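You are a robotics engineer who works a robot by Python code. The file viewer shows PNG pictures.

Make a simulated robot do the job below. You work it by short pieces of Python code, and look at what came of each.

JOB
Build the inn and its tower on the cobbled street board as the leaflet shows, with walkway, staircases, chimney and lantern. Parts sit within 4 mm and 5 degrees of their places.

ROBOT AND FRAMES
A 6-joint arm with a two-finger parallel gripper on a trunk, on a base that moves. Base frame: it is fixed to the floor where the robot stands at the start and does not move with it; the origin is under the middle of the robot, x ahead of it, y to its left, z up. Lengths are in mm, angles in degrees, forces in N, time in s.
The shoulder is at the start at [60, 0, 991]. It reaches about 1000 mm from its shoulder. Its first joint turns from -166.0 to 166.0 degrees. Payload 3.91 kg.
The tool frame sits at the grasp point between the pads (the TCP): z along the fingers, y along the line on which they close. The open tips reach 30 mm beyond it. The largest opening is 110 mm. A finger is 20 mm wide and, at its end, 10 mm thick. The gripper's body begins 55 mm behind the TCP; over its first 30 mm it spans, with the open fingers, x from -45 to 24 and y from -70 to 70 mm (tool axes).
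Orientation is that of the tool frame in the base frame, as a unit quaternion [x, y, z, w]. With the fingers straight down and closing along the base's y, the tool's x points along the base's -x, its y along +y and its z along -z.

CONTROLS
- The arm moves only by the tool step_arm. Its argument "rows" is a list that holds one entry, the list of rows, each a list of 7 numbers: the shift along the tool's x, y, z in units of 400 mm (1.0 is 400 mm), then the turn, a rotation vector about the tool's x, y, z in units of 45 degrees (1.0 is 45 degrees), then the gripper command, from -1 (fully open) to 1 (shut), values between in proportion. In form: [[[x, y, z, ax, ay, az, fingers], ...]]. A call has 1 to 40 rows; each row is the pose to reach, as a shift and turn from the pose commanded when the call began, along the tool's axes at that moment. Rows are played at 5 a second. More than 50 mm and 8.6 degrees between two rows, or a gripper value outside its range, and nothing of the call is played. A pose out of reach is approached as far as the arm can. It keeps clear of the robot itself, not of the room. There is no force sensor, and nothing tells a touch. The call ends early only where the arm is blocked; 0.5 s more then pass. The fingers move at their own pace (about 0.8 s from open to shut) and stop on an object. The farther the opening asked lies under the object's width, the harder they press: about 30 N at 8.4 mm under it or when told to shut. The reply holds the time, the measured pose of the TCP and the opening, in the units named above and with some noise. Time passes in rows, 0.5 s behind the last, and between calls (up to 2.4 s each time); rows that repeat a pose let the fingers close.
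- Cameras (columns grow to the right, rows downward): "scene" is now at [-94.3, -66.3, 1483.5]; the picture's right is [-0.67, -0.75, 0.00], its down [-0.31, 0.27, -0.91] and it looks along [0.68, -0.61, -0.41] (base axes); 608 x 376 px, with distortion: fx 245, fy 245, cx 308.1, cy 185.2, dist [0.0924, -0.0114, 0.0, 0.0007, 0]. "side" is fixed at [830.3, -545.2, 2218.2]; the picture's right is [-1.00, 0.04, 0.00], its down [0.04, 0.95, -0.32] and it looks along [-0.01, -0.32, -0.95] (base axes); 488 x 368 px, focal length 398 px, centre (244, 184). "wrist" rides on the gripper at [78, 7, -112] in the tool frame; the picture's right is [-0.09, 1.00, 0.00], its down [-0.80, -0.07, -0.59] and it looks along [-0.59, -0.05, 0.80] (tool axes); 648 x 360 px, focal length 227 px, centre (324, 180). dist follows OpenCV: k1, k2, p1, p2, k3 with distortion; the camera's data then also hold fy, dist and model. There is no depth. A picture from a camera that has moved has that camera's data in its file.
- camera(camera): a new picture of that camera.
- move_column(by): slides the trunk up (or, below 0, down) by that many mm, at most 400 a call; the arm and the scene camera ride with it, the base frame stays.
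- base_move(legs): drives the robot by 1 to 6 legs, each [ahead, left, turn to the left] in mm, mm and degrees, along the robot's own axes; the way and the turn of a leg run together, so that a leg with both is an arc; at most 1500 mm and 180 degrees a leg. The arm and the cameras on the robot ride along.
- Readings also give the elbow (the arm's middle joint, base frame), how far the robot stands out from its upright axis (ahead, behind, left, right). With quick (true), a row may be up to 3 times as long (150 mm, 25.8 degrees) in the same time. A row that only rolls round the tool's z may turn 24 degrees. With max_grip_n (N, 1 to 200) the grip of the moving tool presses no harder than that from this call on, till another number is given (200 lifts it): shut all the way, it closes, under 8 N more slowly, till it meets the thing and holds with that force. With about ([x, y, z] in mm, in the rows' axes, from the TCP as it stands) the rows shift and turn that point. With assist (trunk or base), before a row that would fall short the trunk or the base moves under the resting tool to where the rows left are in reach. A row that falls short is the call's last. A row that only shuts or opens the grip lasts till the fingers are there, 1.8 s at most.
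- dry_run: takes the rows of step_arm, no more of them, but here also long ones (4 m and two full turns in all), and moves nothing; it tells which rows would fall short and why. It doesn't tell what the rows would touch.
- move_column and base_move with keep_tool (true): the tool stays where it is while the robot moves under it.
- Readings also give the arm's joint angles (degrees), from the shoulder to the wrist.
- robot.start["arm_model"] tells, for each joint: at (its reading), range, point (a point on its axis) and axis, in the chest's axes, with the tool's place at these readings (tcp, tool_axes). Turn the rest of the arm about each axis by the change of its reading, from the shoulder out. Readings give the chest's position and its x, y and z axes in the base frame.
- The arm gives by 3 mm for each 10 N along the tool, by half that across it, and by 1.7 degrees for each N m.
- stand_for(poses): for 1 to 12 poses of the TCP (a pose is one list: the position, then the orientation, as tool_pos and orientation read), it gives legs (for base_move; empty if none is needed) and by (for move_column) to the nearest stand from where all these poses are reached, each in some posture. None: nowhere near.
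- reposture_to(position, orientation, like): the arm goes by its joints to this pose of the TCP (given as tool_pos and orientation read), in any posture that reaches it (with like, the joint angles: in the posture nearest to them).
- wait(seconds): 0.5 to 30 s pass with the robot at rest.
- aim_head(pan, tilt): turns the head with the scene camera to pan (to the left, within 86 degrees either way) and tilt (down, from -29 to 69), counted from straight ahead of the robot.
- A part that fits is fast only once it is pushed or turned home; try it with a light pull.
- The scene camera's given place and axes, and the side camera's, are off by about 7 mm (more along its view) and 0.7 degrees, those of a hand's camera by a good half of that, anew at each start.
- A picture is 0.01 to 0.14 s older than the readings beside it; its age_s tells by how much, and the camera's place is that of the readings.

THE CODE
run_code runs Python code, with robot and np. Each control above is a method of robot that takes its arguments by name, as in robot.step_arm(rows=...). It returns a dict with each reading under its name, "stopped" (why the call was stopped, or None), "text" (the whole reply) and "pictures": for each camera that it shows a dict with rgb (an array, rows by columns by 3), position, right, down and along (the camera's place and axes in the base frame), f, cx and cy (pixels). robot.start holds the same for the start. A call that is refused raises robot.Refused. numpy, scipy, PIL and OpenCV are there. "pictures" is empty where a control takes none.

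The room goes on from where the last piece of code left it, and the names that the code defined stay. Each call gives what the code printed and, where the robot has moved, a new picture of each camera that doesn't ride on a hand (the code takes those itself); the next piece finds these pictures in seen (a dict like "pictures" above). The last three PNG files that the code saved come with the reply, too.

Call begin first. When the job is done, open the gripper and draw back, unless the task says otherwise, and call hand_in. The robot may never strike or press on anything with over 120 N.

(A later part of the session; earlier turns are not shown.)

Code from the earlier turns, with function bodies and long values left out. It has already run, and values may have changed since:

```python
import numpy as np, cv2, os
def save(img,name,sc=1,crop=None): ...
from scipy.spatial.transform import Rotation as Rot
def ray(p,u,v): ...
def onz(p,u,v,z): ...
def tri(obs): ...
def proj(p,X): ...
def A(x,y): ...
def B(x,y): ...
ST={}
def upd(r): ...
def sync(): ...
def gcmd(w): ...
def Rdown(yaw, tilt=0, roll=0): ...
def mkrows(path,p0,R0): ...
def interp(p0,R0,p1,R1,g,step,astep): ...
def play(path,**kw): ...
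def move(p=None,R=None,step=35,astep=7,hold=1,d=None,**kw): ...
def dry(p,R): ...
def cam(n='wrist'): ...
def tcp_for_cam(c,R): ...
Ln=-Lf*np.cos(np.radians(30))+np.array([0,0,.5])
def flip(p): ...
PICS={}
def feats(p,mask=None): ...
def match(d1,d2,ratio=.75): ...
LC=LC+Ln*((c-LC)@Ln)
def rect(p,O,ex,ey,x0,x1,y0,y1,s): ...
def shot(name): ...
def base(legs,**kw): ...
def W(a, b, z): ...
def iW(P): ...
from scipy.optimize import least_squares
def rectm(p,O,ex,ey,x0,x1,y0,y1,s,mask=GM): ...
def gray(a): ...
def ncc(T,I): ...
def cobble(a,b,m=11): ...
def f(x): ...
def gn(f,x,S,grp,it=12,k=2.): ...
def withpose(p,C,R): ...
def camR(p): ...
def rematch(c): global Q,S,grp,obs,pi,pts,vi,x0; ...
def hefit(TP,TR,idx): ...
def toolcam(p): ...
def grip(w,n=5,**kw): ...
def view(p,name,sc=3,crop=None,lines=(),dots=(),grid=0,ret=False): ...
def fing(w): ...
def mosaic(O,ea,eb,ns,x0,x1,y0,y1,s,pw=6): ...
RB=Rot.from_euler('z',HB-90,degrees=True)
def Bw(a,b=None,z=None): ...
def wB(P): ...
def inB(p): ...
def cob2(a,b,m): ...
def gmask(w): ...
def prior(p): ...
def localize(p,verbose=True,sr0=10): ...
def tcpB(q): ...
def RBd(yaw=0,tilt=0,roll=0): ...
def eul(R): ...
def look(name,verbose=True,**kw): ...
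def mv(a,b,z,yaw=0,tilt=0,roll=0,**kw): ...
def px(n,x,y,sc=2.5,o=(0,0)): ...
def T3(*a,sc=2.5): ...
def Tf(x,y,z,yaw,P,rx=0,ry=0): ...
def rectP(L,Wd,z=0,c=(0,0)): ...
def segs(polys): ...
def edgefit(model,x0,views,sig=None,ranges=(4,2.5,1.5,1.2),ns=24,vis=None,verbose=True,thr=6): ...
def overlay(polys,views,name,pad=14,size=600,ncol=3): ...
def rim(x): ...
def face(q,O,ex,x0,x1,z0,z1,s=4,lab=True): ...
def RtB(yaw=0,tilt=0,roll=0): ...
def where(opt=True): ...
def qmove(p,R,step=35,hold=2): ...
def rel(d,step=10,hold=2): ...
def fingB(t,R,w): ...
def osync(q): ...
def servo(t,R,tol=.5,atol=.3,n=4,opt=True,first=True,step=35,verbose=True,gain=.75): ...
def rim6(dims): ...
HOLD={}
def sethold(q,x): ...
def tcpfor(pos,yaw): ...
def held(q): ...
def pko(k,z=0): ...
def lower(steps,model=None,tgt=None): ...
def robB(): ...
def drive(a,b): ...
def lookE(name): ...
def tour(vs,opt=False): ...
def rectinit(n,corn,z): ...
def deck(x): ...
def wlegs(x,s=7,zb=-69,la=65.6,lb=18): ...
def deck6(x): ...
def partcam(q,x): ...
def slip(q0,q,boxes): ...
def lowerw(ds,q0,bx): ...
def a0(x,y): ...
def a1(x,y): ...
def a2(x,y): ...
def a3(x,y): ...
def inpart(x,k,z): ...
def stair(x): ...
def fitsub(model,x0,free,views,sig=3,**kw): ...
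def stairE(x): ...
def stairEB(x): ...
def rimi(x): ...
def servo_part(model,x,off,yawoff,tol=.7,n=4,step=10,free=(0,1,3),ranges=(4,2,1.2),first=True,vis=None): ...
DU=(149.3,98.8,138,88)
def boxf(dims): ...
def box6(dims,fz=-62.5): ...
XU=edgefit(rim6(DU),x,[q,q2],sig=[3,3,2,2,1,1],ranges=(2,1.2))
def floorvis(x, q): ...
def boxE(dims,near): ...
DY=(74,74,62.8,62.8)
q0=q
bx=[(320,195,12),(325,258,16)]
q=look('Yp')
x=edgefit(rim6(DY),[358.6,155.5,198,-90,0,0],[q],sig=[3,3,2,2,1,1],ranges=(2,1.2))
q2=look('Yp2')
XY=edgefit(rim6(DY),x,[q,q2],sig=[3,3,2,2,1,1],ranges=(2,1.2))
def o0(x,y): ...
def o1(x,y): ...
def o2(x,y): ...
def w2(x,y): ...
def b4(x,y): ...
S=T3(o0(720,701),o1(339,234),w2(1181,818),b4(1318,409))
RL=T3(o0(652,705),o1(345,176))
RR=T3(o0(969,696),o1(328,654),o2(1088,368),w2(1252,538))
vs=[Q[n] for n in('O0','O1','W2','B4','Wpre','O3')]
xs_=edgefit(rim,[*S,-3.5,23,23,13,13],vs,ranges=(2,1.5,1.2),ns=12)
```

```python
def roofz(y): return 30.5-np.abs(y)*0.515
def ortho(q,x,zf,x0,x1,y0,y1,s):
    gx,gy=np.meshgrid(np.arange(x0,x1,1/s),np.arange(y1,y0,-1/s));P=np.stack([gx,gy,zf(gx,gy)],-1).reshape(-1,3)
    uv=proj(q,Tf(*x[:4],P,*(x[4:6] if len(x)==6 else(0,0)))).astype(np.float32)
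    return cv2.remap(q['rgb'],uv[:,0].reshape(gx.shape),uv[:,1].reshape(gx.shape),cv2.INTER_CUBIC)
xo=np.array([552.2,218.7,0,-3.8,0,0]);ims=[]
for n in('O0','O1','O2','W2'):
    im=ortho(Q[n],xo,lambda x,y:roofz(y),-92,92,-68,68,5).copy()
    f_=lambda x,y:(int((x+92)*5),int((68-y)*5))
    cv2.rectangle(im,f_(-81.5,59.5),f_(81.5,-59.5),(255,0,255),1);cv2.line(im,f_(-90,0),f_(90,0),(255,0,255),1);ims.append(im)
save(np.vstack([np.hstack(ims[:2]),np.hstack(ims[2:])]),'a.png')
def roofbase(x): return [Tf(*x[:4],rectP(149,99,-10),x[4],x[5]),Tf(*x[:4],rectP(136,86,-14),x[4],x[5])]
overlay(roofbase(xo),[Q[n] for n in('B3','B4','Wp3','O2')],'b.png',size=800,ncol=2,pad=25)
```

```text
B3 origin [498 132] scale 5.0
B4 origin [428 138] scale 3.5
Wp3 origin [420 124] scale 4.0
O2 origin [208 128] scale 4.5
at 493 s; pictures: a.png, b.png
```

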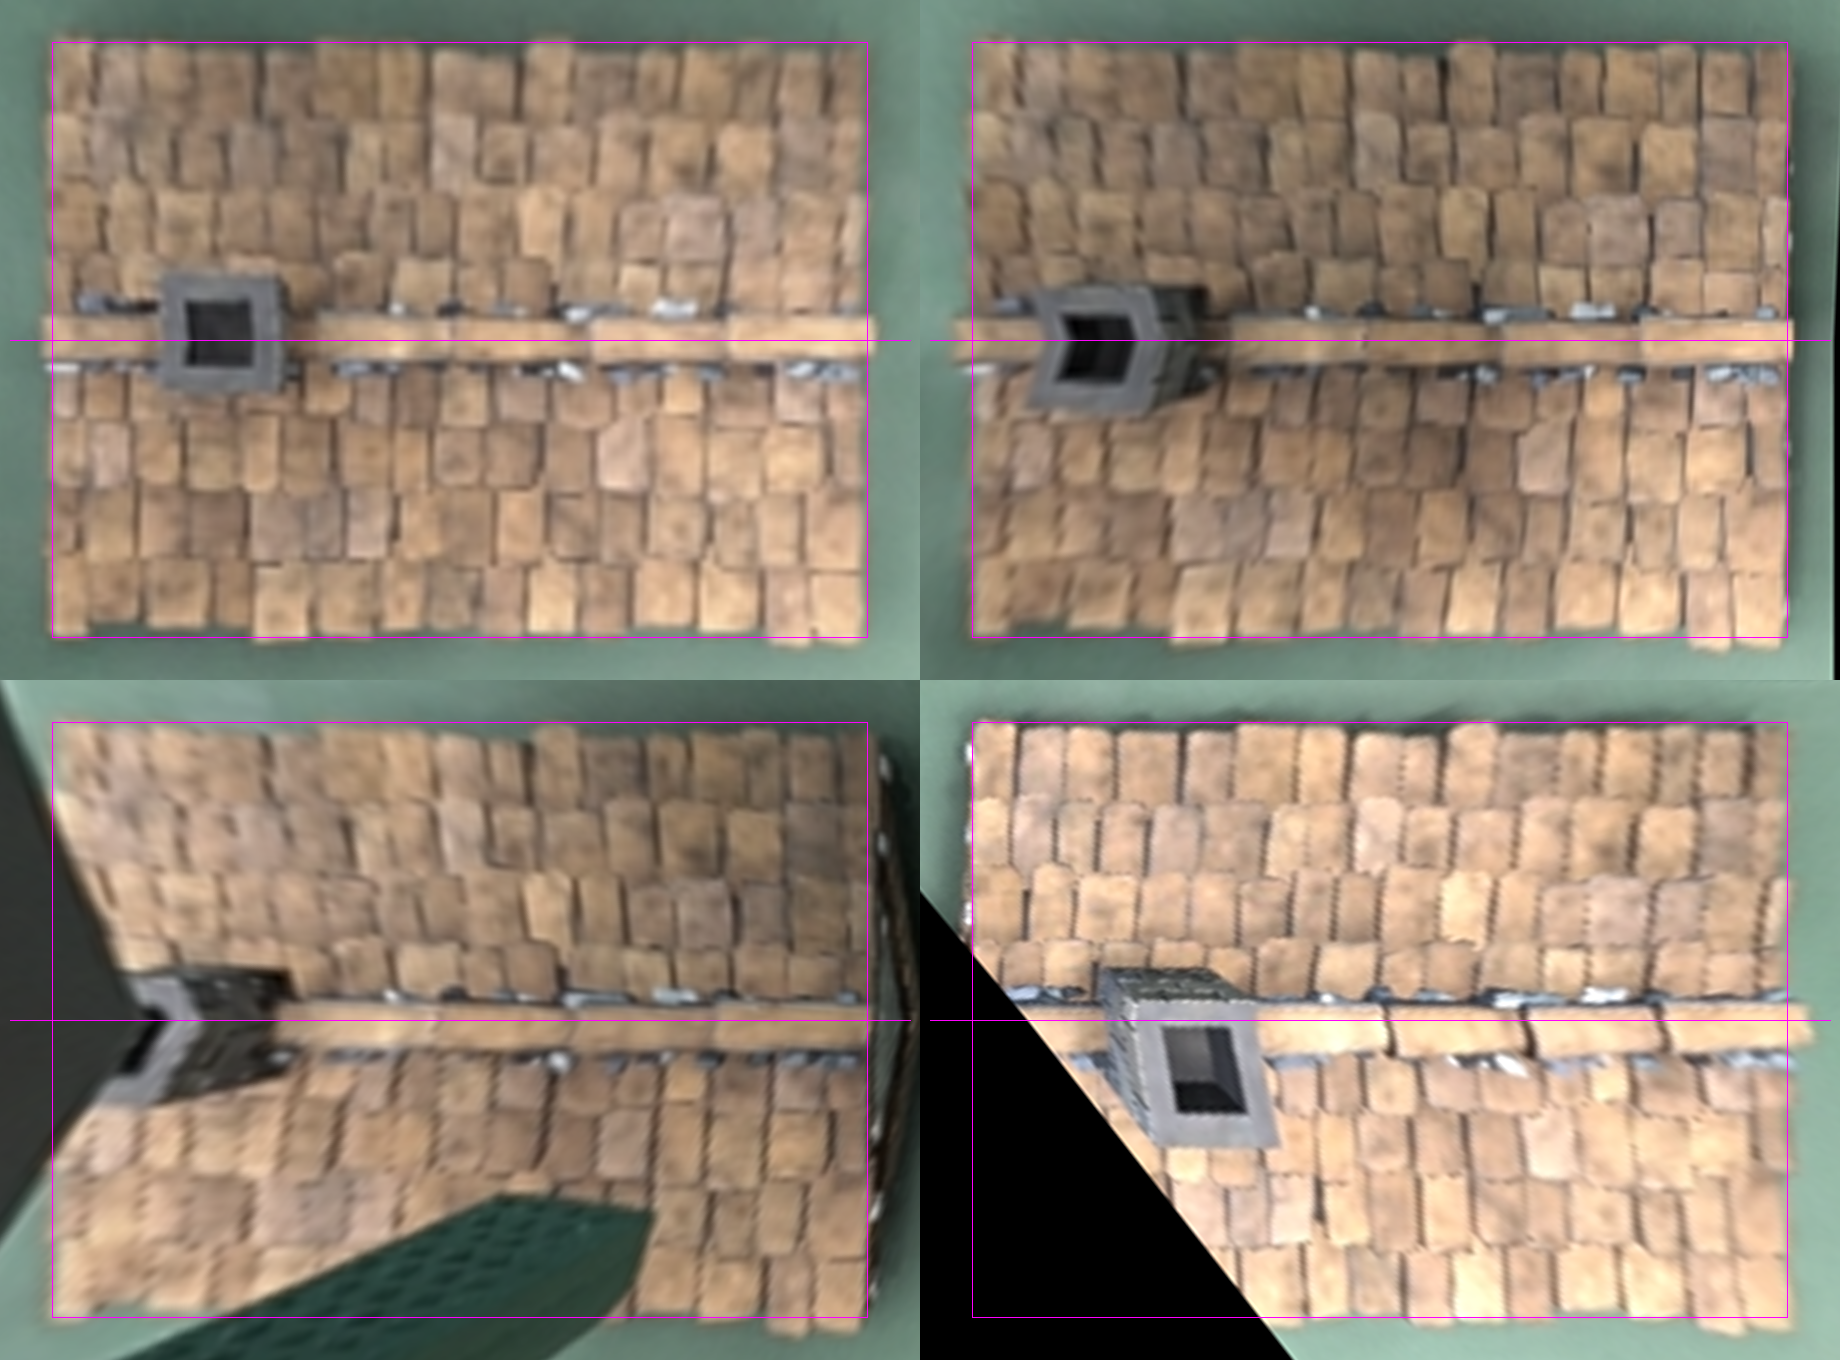

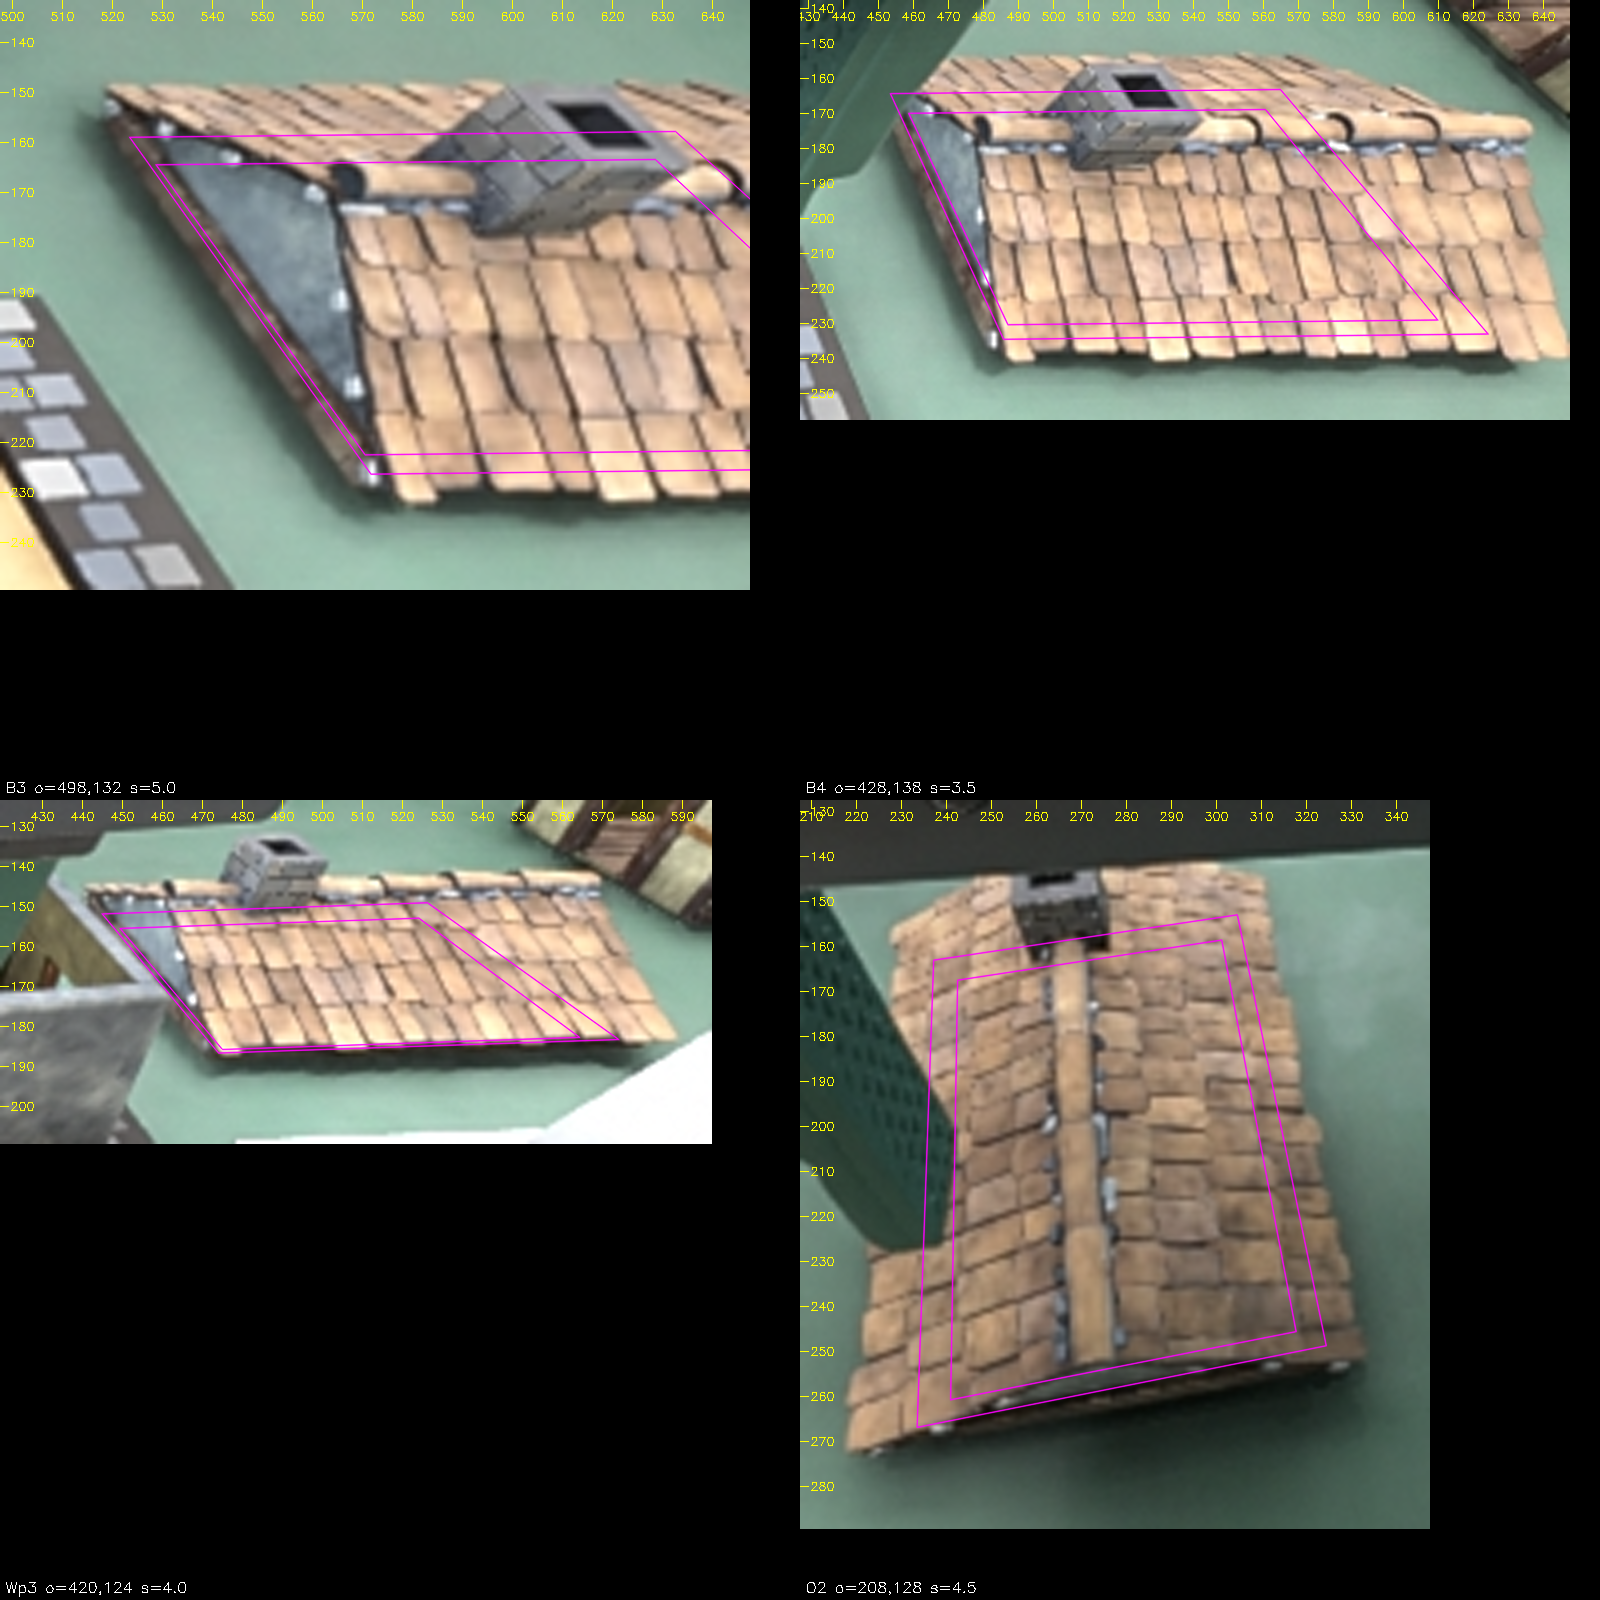

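```python
xo=np.array([551.9,218.7,0,-3.85,0,0])
def roofE(x):
    T=lambda P:Tf(*x[:4],P,x[4],x[5])
    return [T(rectP(12,12,48.5,(-45,0))),T(rectP(22,22,48.5,(-45,0)))]
def roofD(x):
    T=lambda P:Tf(*x[:4],P,x[4],x[5])
    return roofE(x)+[T([[82,59.3,0],[-82,59.3,0],[-82,0,30.5],[-82,-59.3,0],[82,-59.3,0]]),T([[-30,0,33],[83,0,33]])]
REF=gray(ortho(Q['O1'],xo+[0,-.3,0,0,0,0],lambda x,y:roofz(y),-92,92,-68,68,3))
def texfit(q,x,REF,zf,ext,s,gp,hw=15,sig=(3,3,3,2,2,2),mask=None,srs=(9,4,3),thr=.6,verbose=True):
    x0=np.array(x,float);x=x0.copy();mk=dict(q);mk['rgb']=gmask(q['w']) if mask is None else mask
    for sr in srs:
        g=gray(ortho(q,x,zf,*ext,s));m=ortho(mk,x,zf,*ext,s);P=[];U=[]
        for a,b in gp:
            X=int(round((a-ext[0])*s));Y=int(round((ext[3]-b)*s))
            if m[Y-hw:Y+hw+1,X-hw:X+hw+1].min()<200:continue
            r=ncc(REF[Y-hw:Y+hw+1,X-hw:X+hw+1],g[Y-hw-sr:Y+hw+sr+1,X-hw-sr:X+hw+sr+1])
            if r and r[2]>thr:
                a2,b2=a+r[0]/s,b-r[1]/s;P.append([a,b,zf(a,b)]);U.append([a2,b2,zf(a2,b2)])
        uv=proj(q,Tf(*x[:4],U,x[4],x[5]))
        f_=lambda x:np.r_[((proj(q,Tf(*x[:4],P,x[4],x[5]))-uv)/.3).ravel(),(x-x0)/sig]
        s1=least_squares(f_,x,loss='soft_l1');x=s1.x
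    if verbose:print('tex',x,'n',len(P),'px',round(float(np.median(np.abs(s1.fun[:-6]))*.3),2))
    return x
RGP=[(a,b) for a in range(-72,73,6) for b in(-50,-44,-38,-32,-26,-20,20,26,32,38,44,50)]
def rooffit(q,x,ref=None,**kw): return texfit(q,x,REF if ref is None else ref,lambda x,y:roofz(y),(-92,92,-68,68),3,RGP,**kw)
for n in('O0','O1','O2','O3'):rooffit(Q[n],xo,sig=(3,3,3,2,.05,.05))
g=Tf(*xo[:4],[-45,0,0]);R=RtB(90+xo[3])
sync();qmove(Bw(530,250,150),RB*R);grip(42,5)
q=servo([g[0],g[1],100],R,tol=1,n=2,step=12);x=rooffit(q,xo,sig=(3,3,3,2,.05,.05));print(fitsub(roofE,x,[0,1],[q],ns=12))
view(q,'a.png',2.5,lines=roofD(x))
```

```text
tex [551.48 218.56  -0.09  -3.7   -0.12   0.04] n 299 px 0.09
tex [551.9  218.4   -0.    -3.85   0.    -0.  ] n 300 px 0.0
tex [552.52 217.69   0.09  -4.05   0.01   0.12] n 200 px 0.11
tex [551.6  217.72  -0.28  -3.77   0.02   0.02] n 212 px 0.11
  servo0 e [ 0.57 -1.25  0.32] [-0.07  0.04 -0.42] opt
  servo2 e [-0.24 -1.21 -0.15] [ 0.03 -0.02  0.05] opt
tex [551.41 218.83  -1.13  -3.65  -0.02   0.13] n 184 px 0.11
fit [551.4  219.52] n [94] med px 0.18
[551.4  219.52  -1.13  -3.65  -0.02   0.13]
at 502 s; pictures: scene, side, a.png
```

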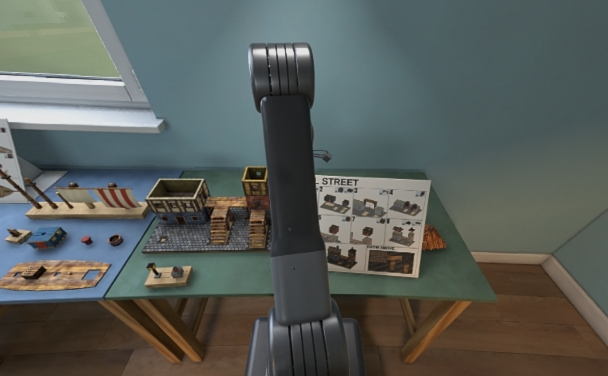

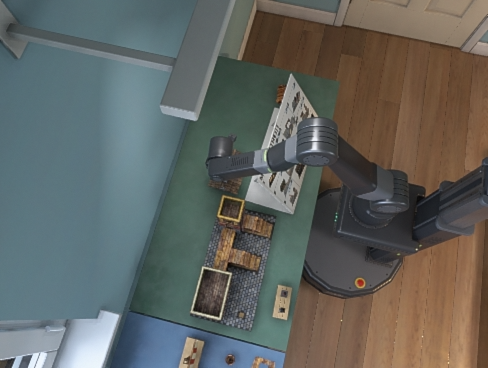

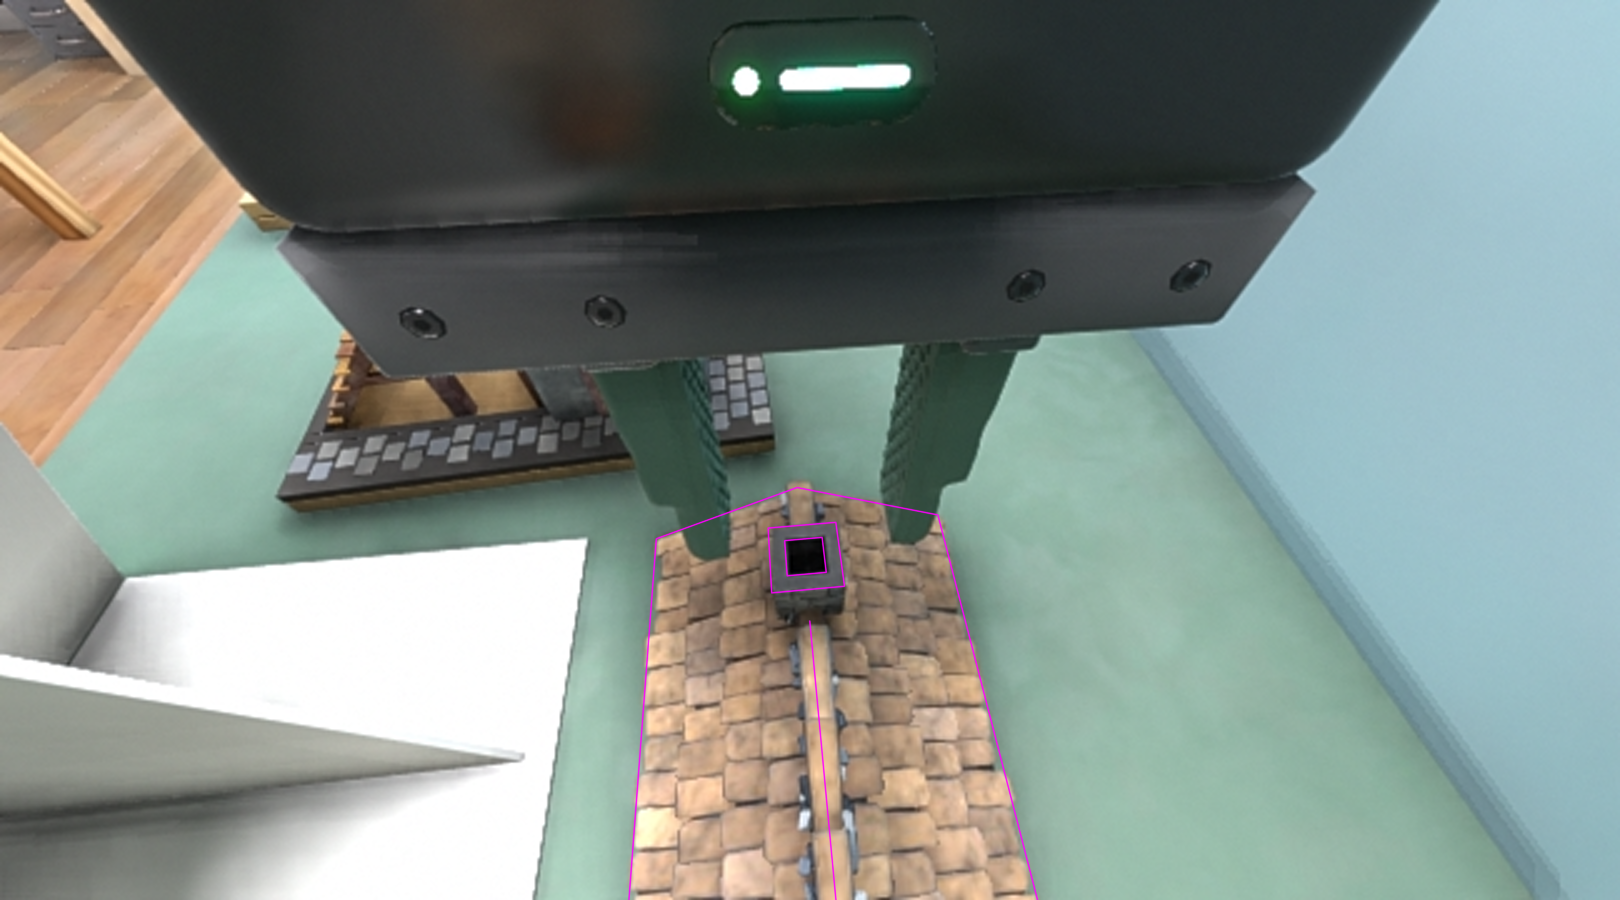

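```python
print(wB(ST['r']['elbow']))
g=Tf(551.5,219.2,0,-3.7,[-45,0,0]);R=RtB(90-3.7)
q=servo([g[0],g[1],60],R,tol=.8,n=3,step=8);x=rooffit(q,x,sig=(3,3,3,2,.05,.05));sethold(q,x);print(fitsub(roofE,x,[0,1],[q],ns=12));Q['Opre']=q;xpre=x
r=grip(0,7,max_grip_n=35);print(r['gripper_width'])
q=where();x=rooffit(q,held(q));sethold(q,x);Q['Og']=q
rel([0,0,15],step=5);q=where();x=rooffit(q,held(q));sethold(q,x);Q['Oh']=q
upd(robot.wait(seconds=3));q=where();x=rooffit(q,held(q));sethold(q,x);print(fitsub(roofE,x,[0,1],[q],ns=12),ST['w'])
view(q,'a.png',4,(200,130,460,360),lines=roofD(x))
```

```text
[481.11 -51.64 557.48]
  servo0 e [-1.14  2.03  0.12] [-0.    0.    0.27] enc
  servo3 e [ 1.01 -2.36 -0.39] [0.06 0.09 0.28] opt
tex [552.7  219.78   0.3   -3.68  -0.04   0.17] n 130 px 0.14
hold [47.23  1.34 60.17] [-179.99   -0.26   -0.3 ]
fit [552.5  220.33] n [91] med px 0.2
[552.5  220.33   0.3   -3.68  -0.04   0.17]
21.7
tex [553.15 220.81   0.96  -4.03   0.18   0.14] n 151 px 0.14
hold [46.63  0.62 60.68] [-179.94   -0.36   -0.08]
tex [551.81 220.84  13.3   -3.82   0.39   0.38] n 150 px 0.13
hold [46.62  0.61 60.7 ] [-179.9    -0.36   -0.08]
tex [551.82 220.76  13.56  -3.84   0.48   0.32] n 150 px 0.13
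hold [46.63  0.58 60.68] [-179.89   -0.36   -0.11]
fit [551.58 221.35] n [65] med px 0.2
[551.58 221.35  13.56  -3.84   0.48   0.32] 21.7
at 512 s; pictures: scene, side, a.png
```

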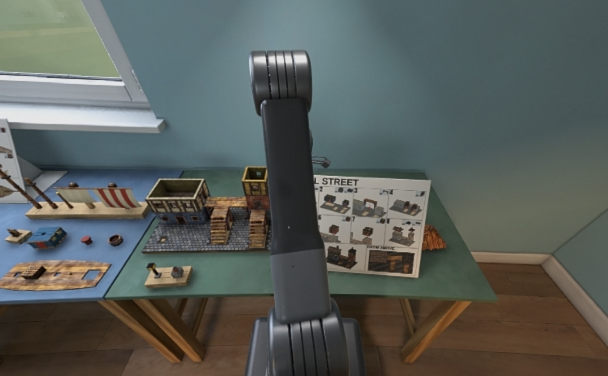

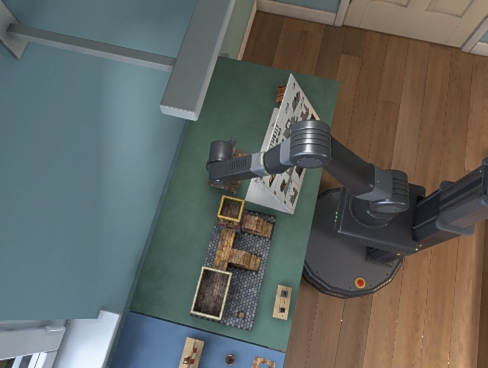

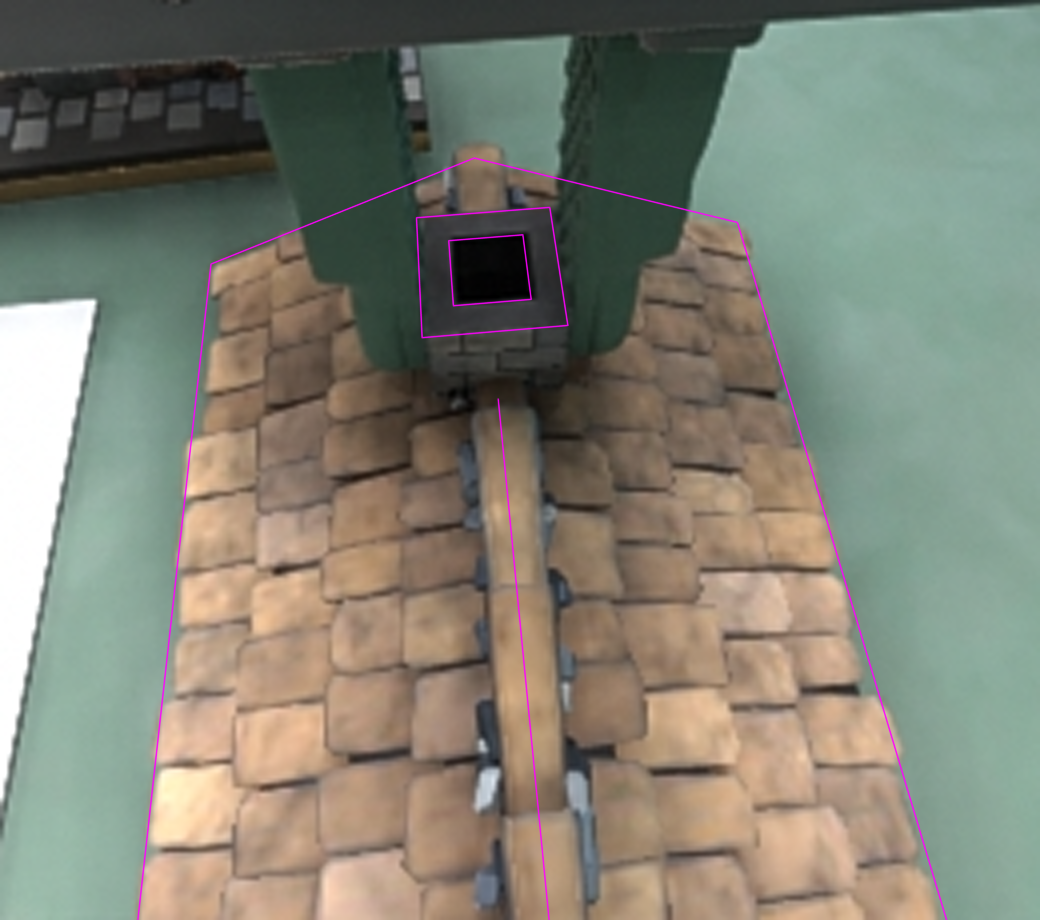

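```python
HOLD['t']=np.array([46.5,0.1,60.68]);HOLD['R']=Rot.from_euler('xyz',[180,-.3,-.1],degrees=True)
def goheld(pos,yaw,step=20,astep=5):
    t,R=tcpfor(pos,yaw);path=interp(ST['cp'],ST['cR'],Bw(t),RB*R,ST['g'],step,astep);return play(path+[path[-1]]*2)
sync();goheld([555,240,100],-3.8,12);goheld([555,250,280],-3.8)
goheld([400,240,280],-45);goheld([250,200,280],-110);goheld([110,160,270],-180)
print(ST['r']['joint angles'])
q=servo(*tcpfor([XU[0],XU[1],200],180.3),step=12,n=1,tol=.8)
q=look('O5');x=rooffit(q,held(q));print(held(q))
view(q,'a.png',2.5,lines=roofD(held(q))+[(L,(255,255,0)) for L in rim6(DU)(XU)])
```

```text
[-43.4, 41.3, 0.0, 48.8, 0.6, 89.7, 132.6]
  servo0 e [-0.93 -1.89 -2.07] [ 0.4  -0.26  0.22] opt
  servo1 e [-1.08  0.9  -0.84] [-0.08 -0.19 -0.29] opt
  loc n 61 px 0.053 shift [-0.14 -0.39  0.89 -0.03  0.15  0.04]
O5 tcp [136.34 153.64 261.28] [-89.51  -0.49   0.08] w 21.7
tex [  88.9   153.85  200.91 -179.3    -0.1    -0.21] n 151 px 0.19
[  89.33  153.42  201.   -179.41   -0.08   -0.19]
at 529 s; pictures: scene, side, a.png
```

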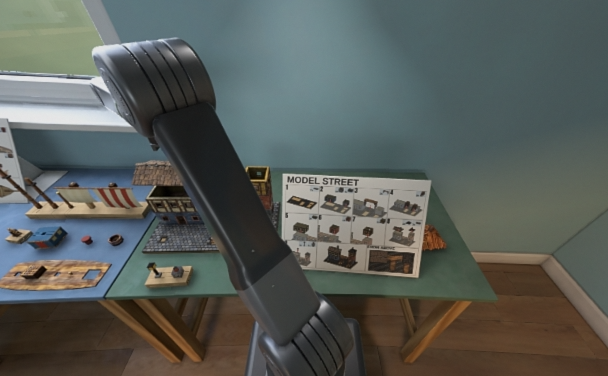

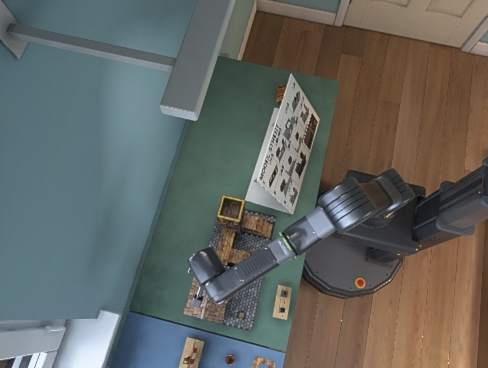

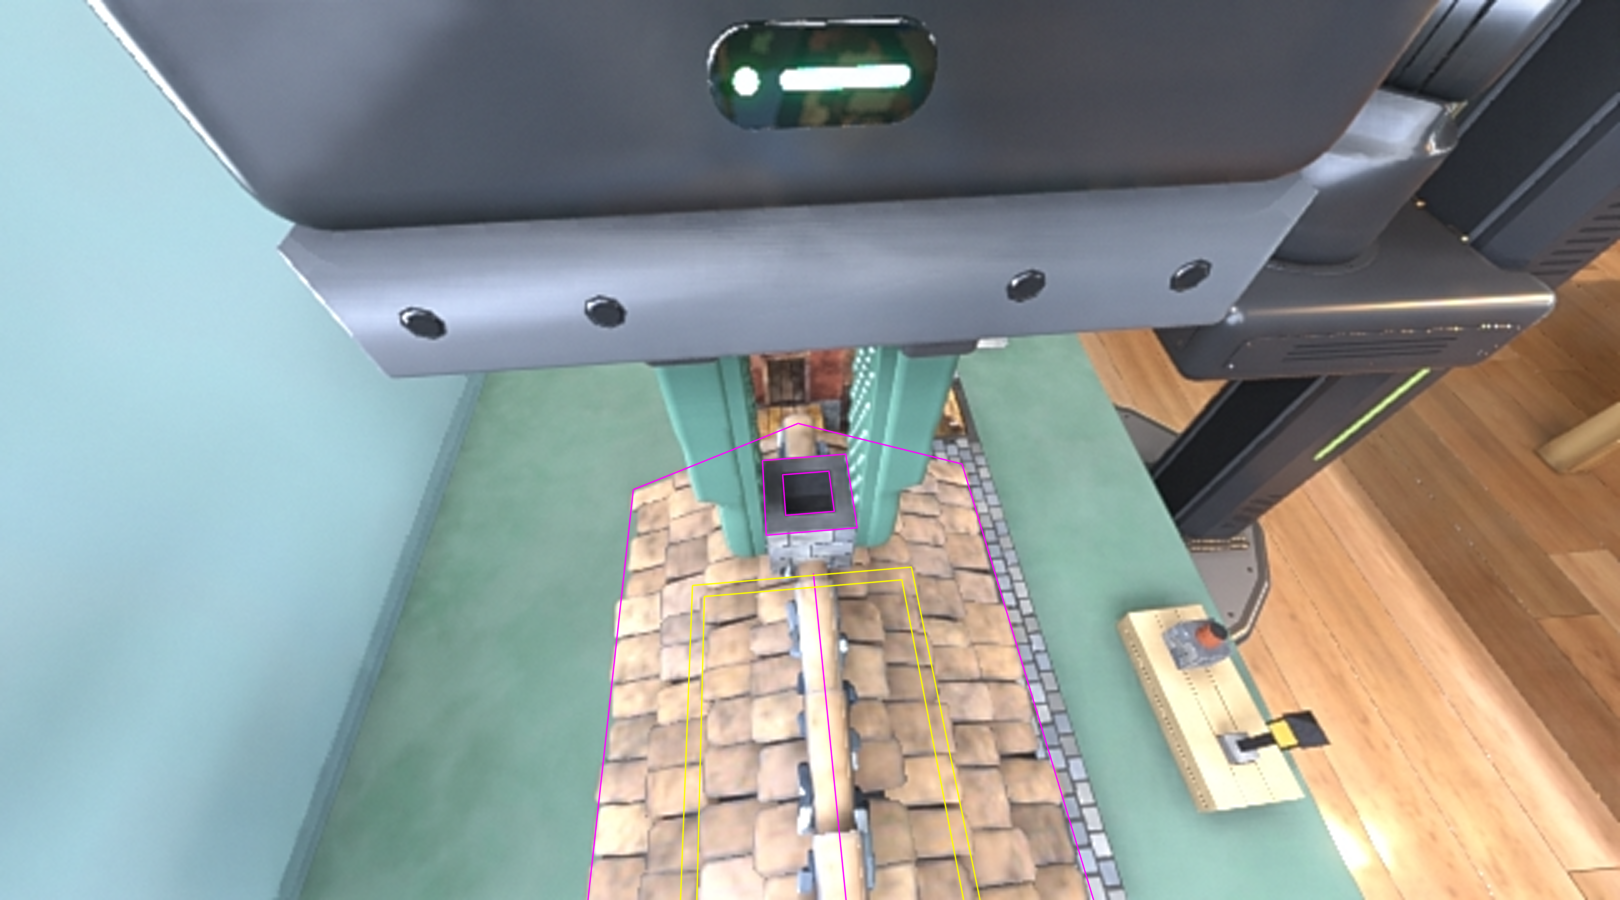

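```python
q=servo(*tcpfor([XU[0]+.2,XU[1],165],180.3),step=8,n=1,tol=.8)
q=servo(*tcpfor([XU[0]+.2,XU[1],149.5],180.3),step=5,n=7,tol=.45,atol=.3);print(held(q))
q=look('O7');x=rooffit(q,held(q))
view(q,'a.png',2.5,lines=roofD(held(q))+[(L,(255,255,0)) for L in rim6(DU)(XU)])
```

```text
servo0 e [ 1.3  -1.1   0.65] [ 0.03 -0.06  0.24] opt
  servo1 e [ 0.49 -0.01 -0.02] [ 0.01 -0.02  0.22] opt
  servo0 e [-0.15  0.4   0.38] [ 0.15 -0.   -0.27] opt
[  88.82  153.69  149.12 -179.43    0.15   -0.  ]
  loc n 135 px 0.037 shift [ 1.42 -0.18  0.47 -0.04  0.07  0.01]
O7 tcp [135.65 154.15 209.56] [-89.53  -0.3   -0.15] w 21.7
tex [  88.42  154.11  149.01 -179.28    0.05   -0.02] n 151 px 0.17
at 532 s; pictures: scene, side, a.png
```

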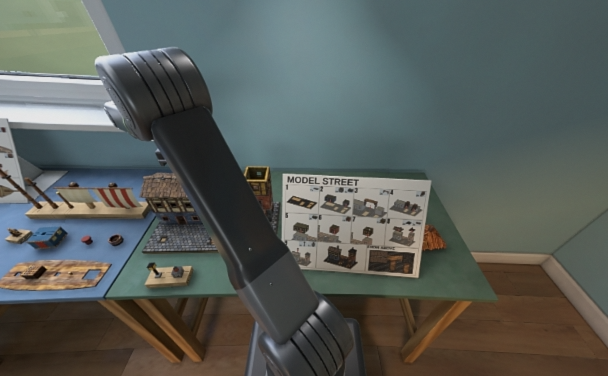

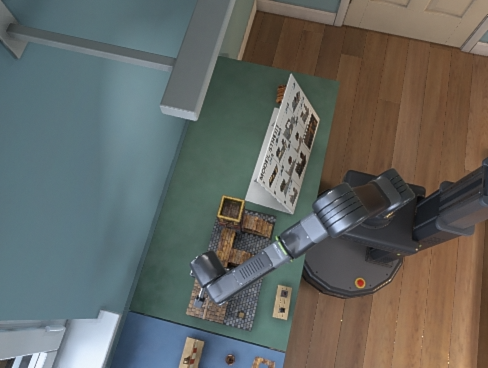

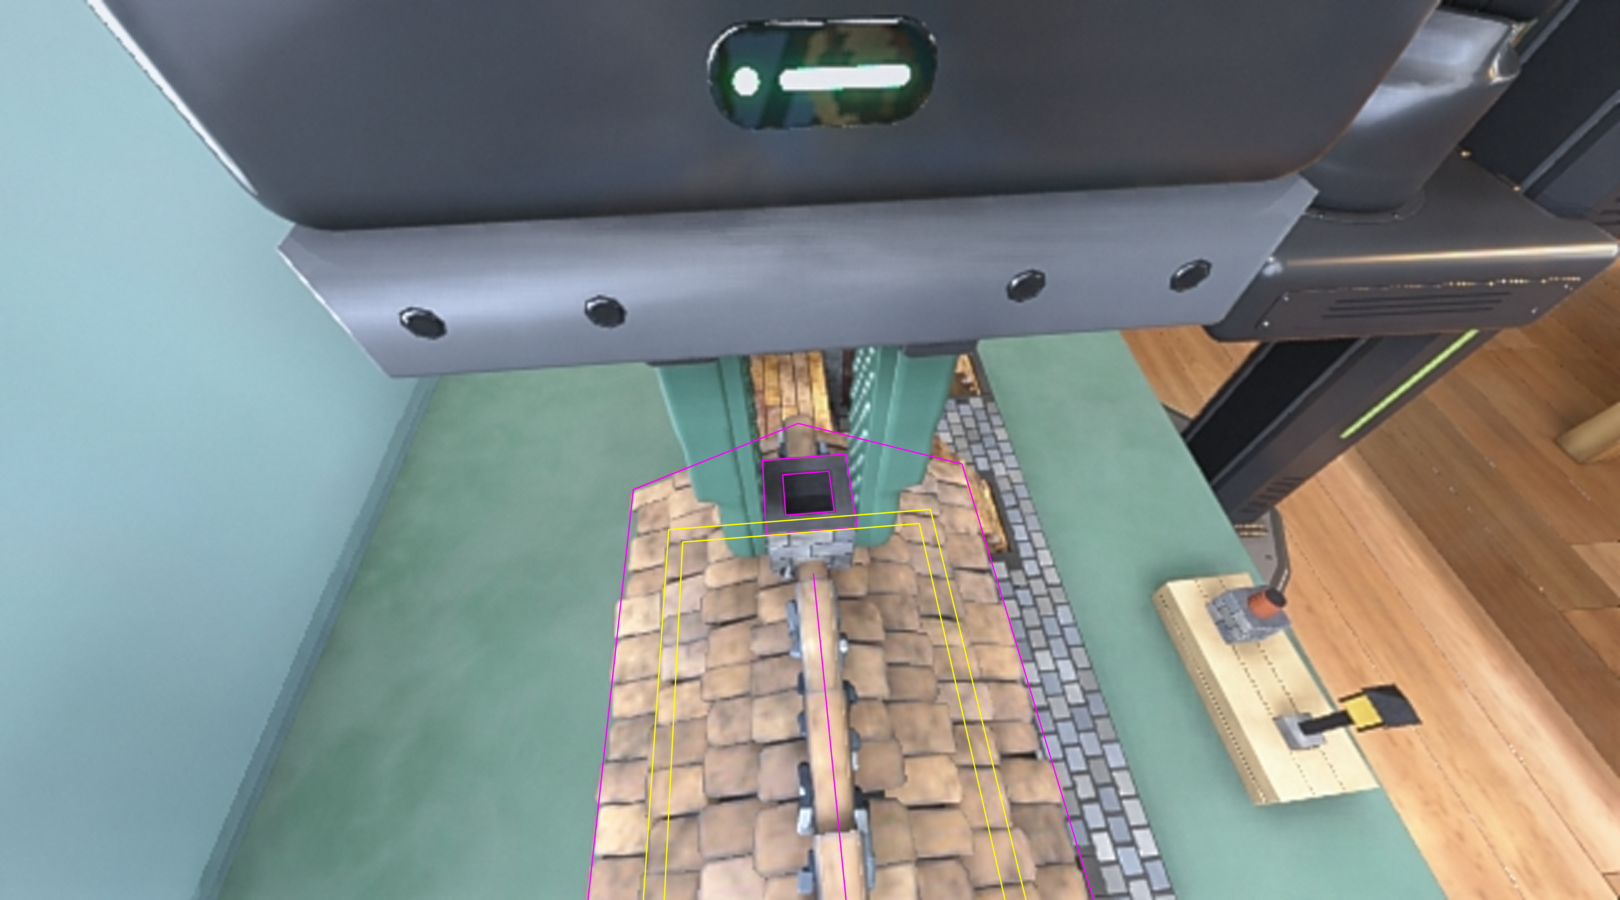

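```python
q0=q;bx=[(323,197,12),(290,300,20),(370,300,20)]
q=lowerw([(0,.6,-2),2,2,1.5],q0,bx)
```

```text
cmd z 207.56 tcp z 207.29 held [  88.75  154.77  146.81 -179.44    0.15    0.06] slip [array([-0.01,  0.  ]), array([0.01, 0.01]), array([-0., -0.])]
cmd z 205.56 tcp z 205.64 held [  88.02  154.13  145.17 -179.36    0.05    0.05] slip [array([-0.04,  0.01]), array([0.01, 0.01]), array([-0.  , -0.01])]
cmd z 203.56 tcp z 203.36 held [  88.69  154.3   142.92 -179.43    0.12    0.01] slip [array([-0.09,  0.01]), array([0.02, 0.01]), array([-0., -0.])]
cmd z 202.06 tcp z 202.47 held [  88.72  155.1   141.98 -179.4     0.03    0.07] slip [array([-0.08,  0.01]), array([0.02, 0.01]), array([-0.01, -0.01])]
at 535 s; pictures: scene, side
```

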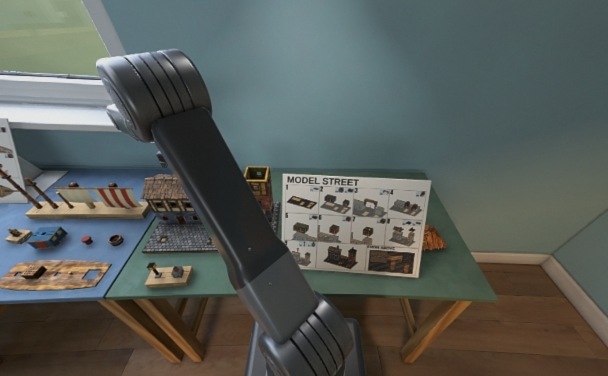

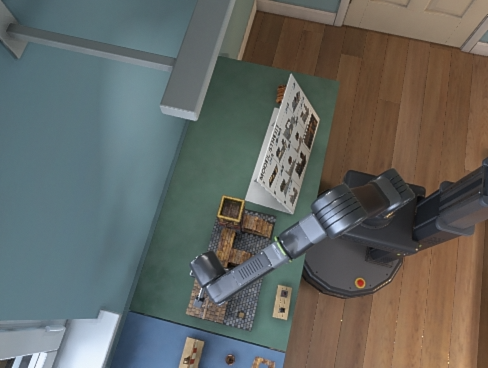

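```python
q=lowerw([1.2],q0,bx)
r=grip(44,6,max_grip_n=20);rel([0,0,45],step=10)
q=look('Op');osync(q);XO=rooffit(q,[88.7,154.8,142,180.5,0,0]);xs1=fitsub(roofE,XO,[0,1],[q],ns=12)
grip(110,4);qmove(Bw(135,140,250),RBd(0));q2=look('Op2');osync(q2);rooffit(q2,XO)
def sock(x):return [Tf(*x[:4],rectP(12,12)),Tf(*x[:4],rectP(22,22))]
S0=Tf(*XO[:4],[-45,0,48.5]);XS=fitsub(sock,[*S0,XO[3]-180],[0,1,2],[q,q2],ns=12)
view(q2,'a.png',2.5,lines=roofD(XO)[2:]+sock(XS))
```

```text
cmd z 200.86 tcp z 202.28 held [  88.66  154.96  141.78 -179.4    -0.03    0.09] slip [array([-0.09,  0.01]), array([0.03, 0.01]), array([-0.  , -0.02])]
  loc n 172 px 0.041 shift [ 0.04  1.56  0.67 -0.    0.11 -0.02]
Op tcp [136.3  155.49 247.2 ] [-89.48  -0.11  -0.  ] w 43.5
tex [ 87.99 155.25 141.65 180.8   -0.18   0.2 ] n 186 px 0.14
fit [ 88.65 154.67] n [94] med px 0.23
  loc n 235 px 0.051 shift [-0.2   0.95 -0.06 -0.05 -0.05  0.01]
Op2 tcp [133.44 140.44 249.06] [ 0.05 -0.13 -0.29] w 109.6
tex [ 88.58 155.36 141.2  180.62   0.15   0.35] n 213 px 0.16
fit [133.57 155.2  190.33] n [95, 95] med px 0.2
at 544 s; pictures: scene, side, a.png
```

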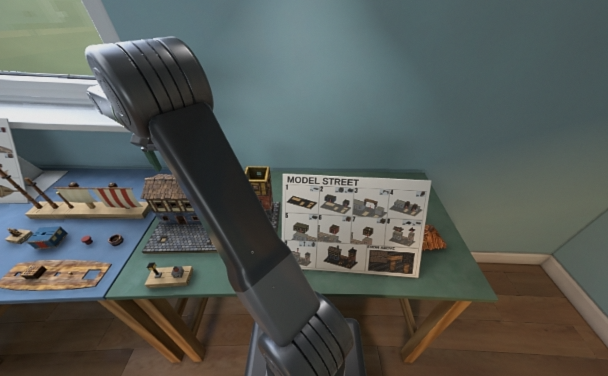

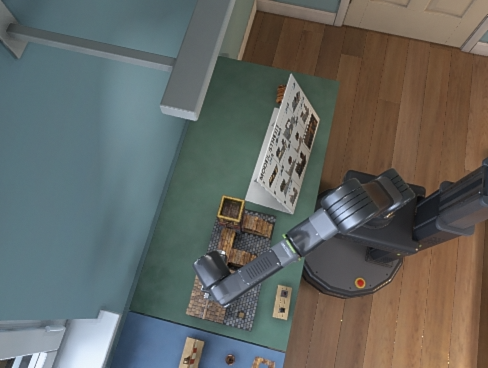

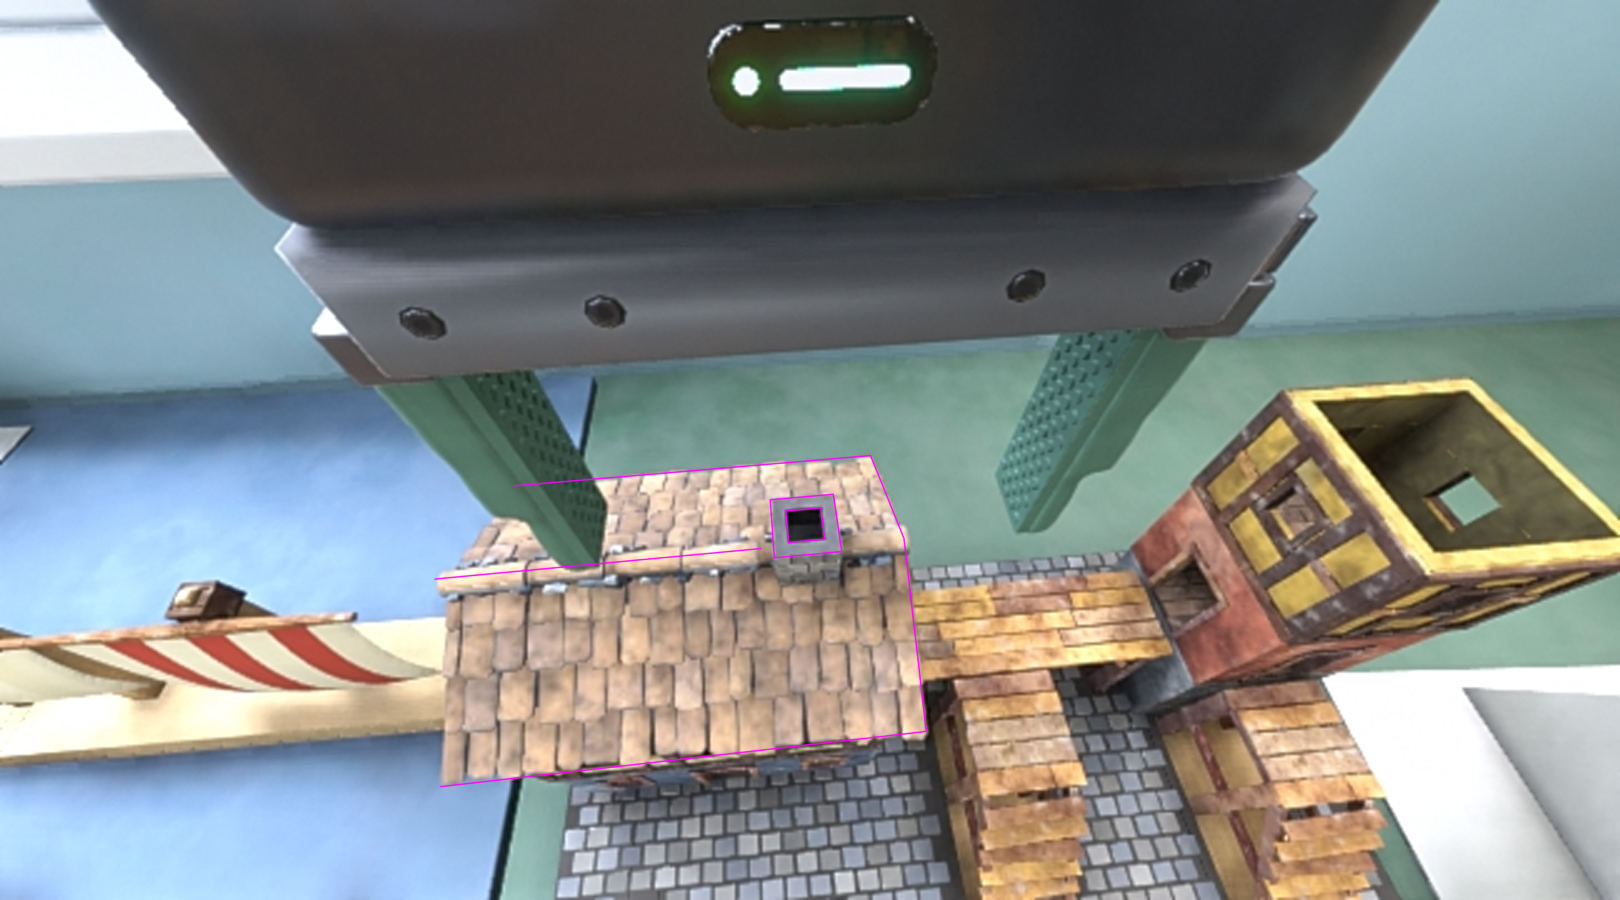

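```python
for n in('L1','L2','L0_-110'):
    if 'tp' in PICS[n]:Q[n]=prior(PICS[n])
T3(('G0',683,450),('U2',1289,376))
print('leaf TR');nL=RB.inv().apply(Ln);cL=wB(LC)
o,d=ray(*px('L2',1351,405));P=o+d*((cL-o)@nL)/(d@nL);print(P)
o,d=ray(*px('L1',1283,886));P=o+d*((cL-o)@nL)/(d@nL);print('BR',P)
qmove(Bw(250,120,340),RBd(0));qmove(Bw(480,100,340),RBd(0))
drive(1330,-480)
r=upd(robot.aim_head(pan=-20,tilt=55))
```

```text
[939.39  59.83  50.63] [0.2, 0.2]
leaf TR
[870.07  60.36 250.86]
BR [858.89 -88.13  -7.04]
base [-8.0, -1611.7, -16.4] None [477.8, -1702.7, 1094.4]
robot in board frame [1300.69 -478.54   -0.26] tcp [1253.05   13.41  338.18]
at 554 s; pictures: scene, side
```

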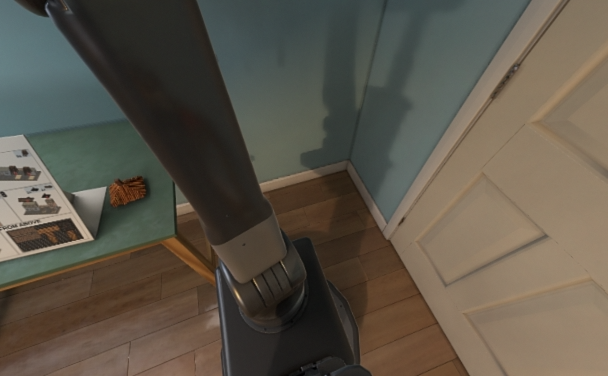

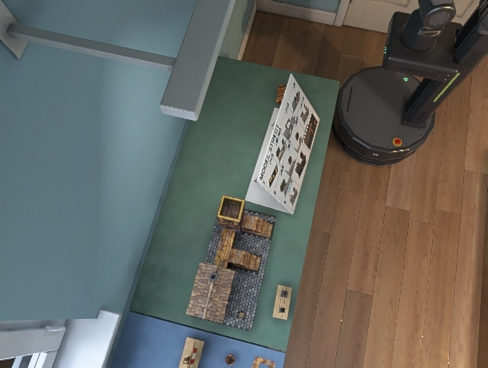

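```python
drive(1420,-270)
qmove(Bw(1150,100,330),RBd(45));qmove(Bw(1010,60,300),RBd(90))
tour([('P0',(1000,60,150,90,0))])
r=upd(robot.aim_head(pan=50,tilt=48));sc_=cam('scene');print(wB(ST['r']['elbow']))
save(sc_['rgb'],'a.png',2.5);view(Q['P0'],'b.png',2.5,grid=20)
```

```text
base [158.3, -1785.9, -16.5] None [639.5, -1879.1, 1094.4]
robot in board frame [1421.79 -270.37   -0.36] tcp [1377.55  217.78  338.18]
P0 [997.5   62.61 150.78] [-65.1, 38.8, 0.0, 85.6, -0.1, 55.5, -25.2]
[1213.44 -115.17  603.58]
at 565 s; pictures: scene, side, a.png, b.png
```

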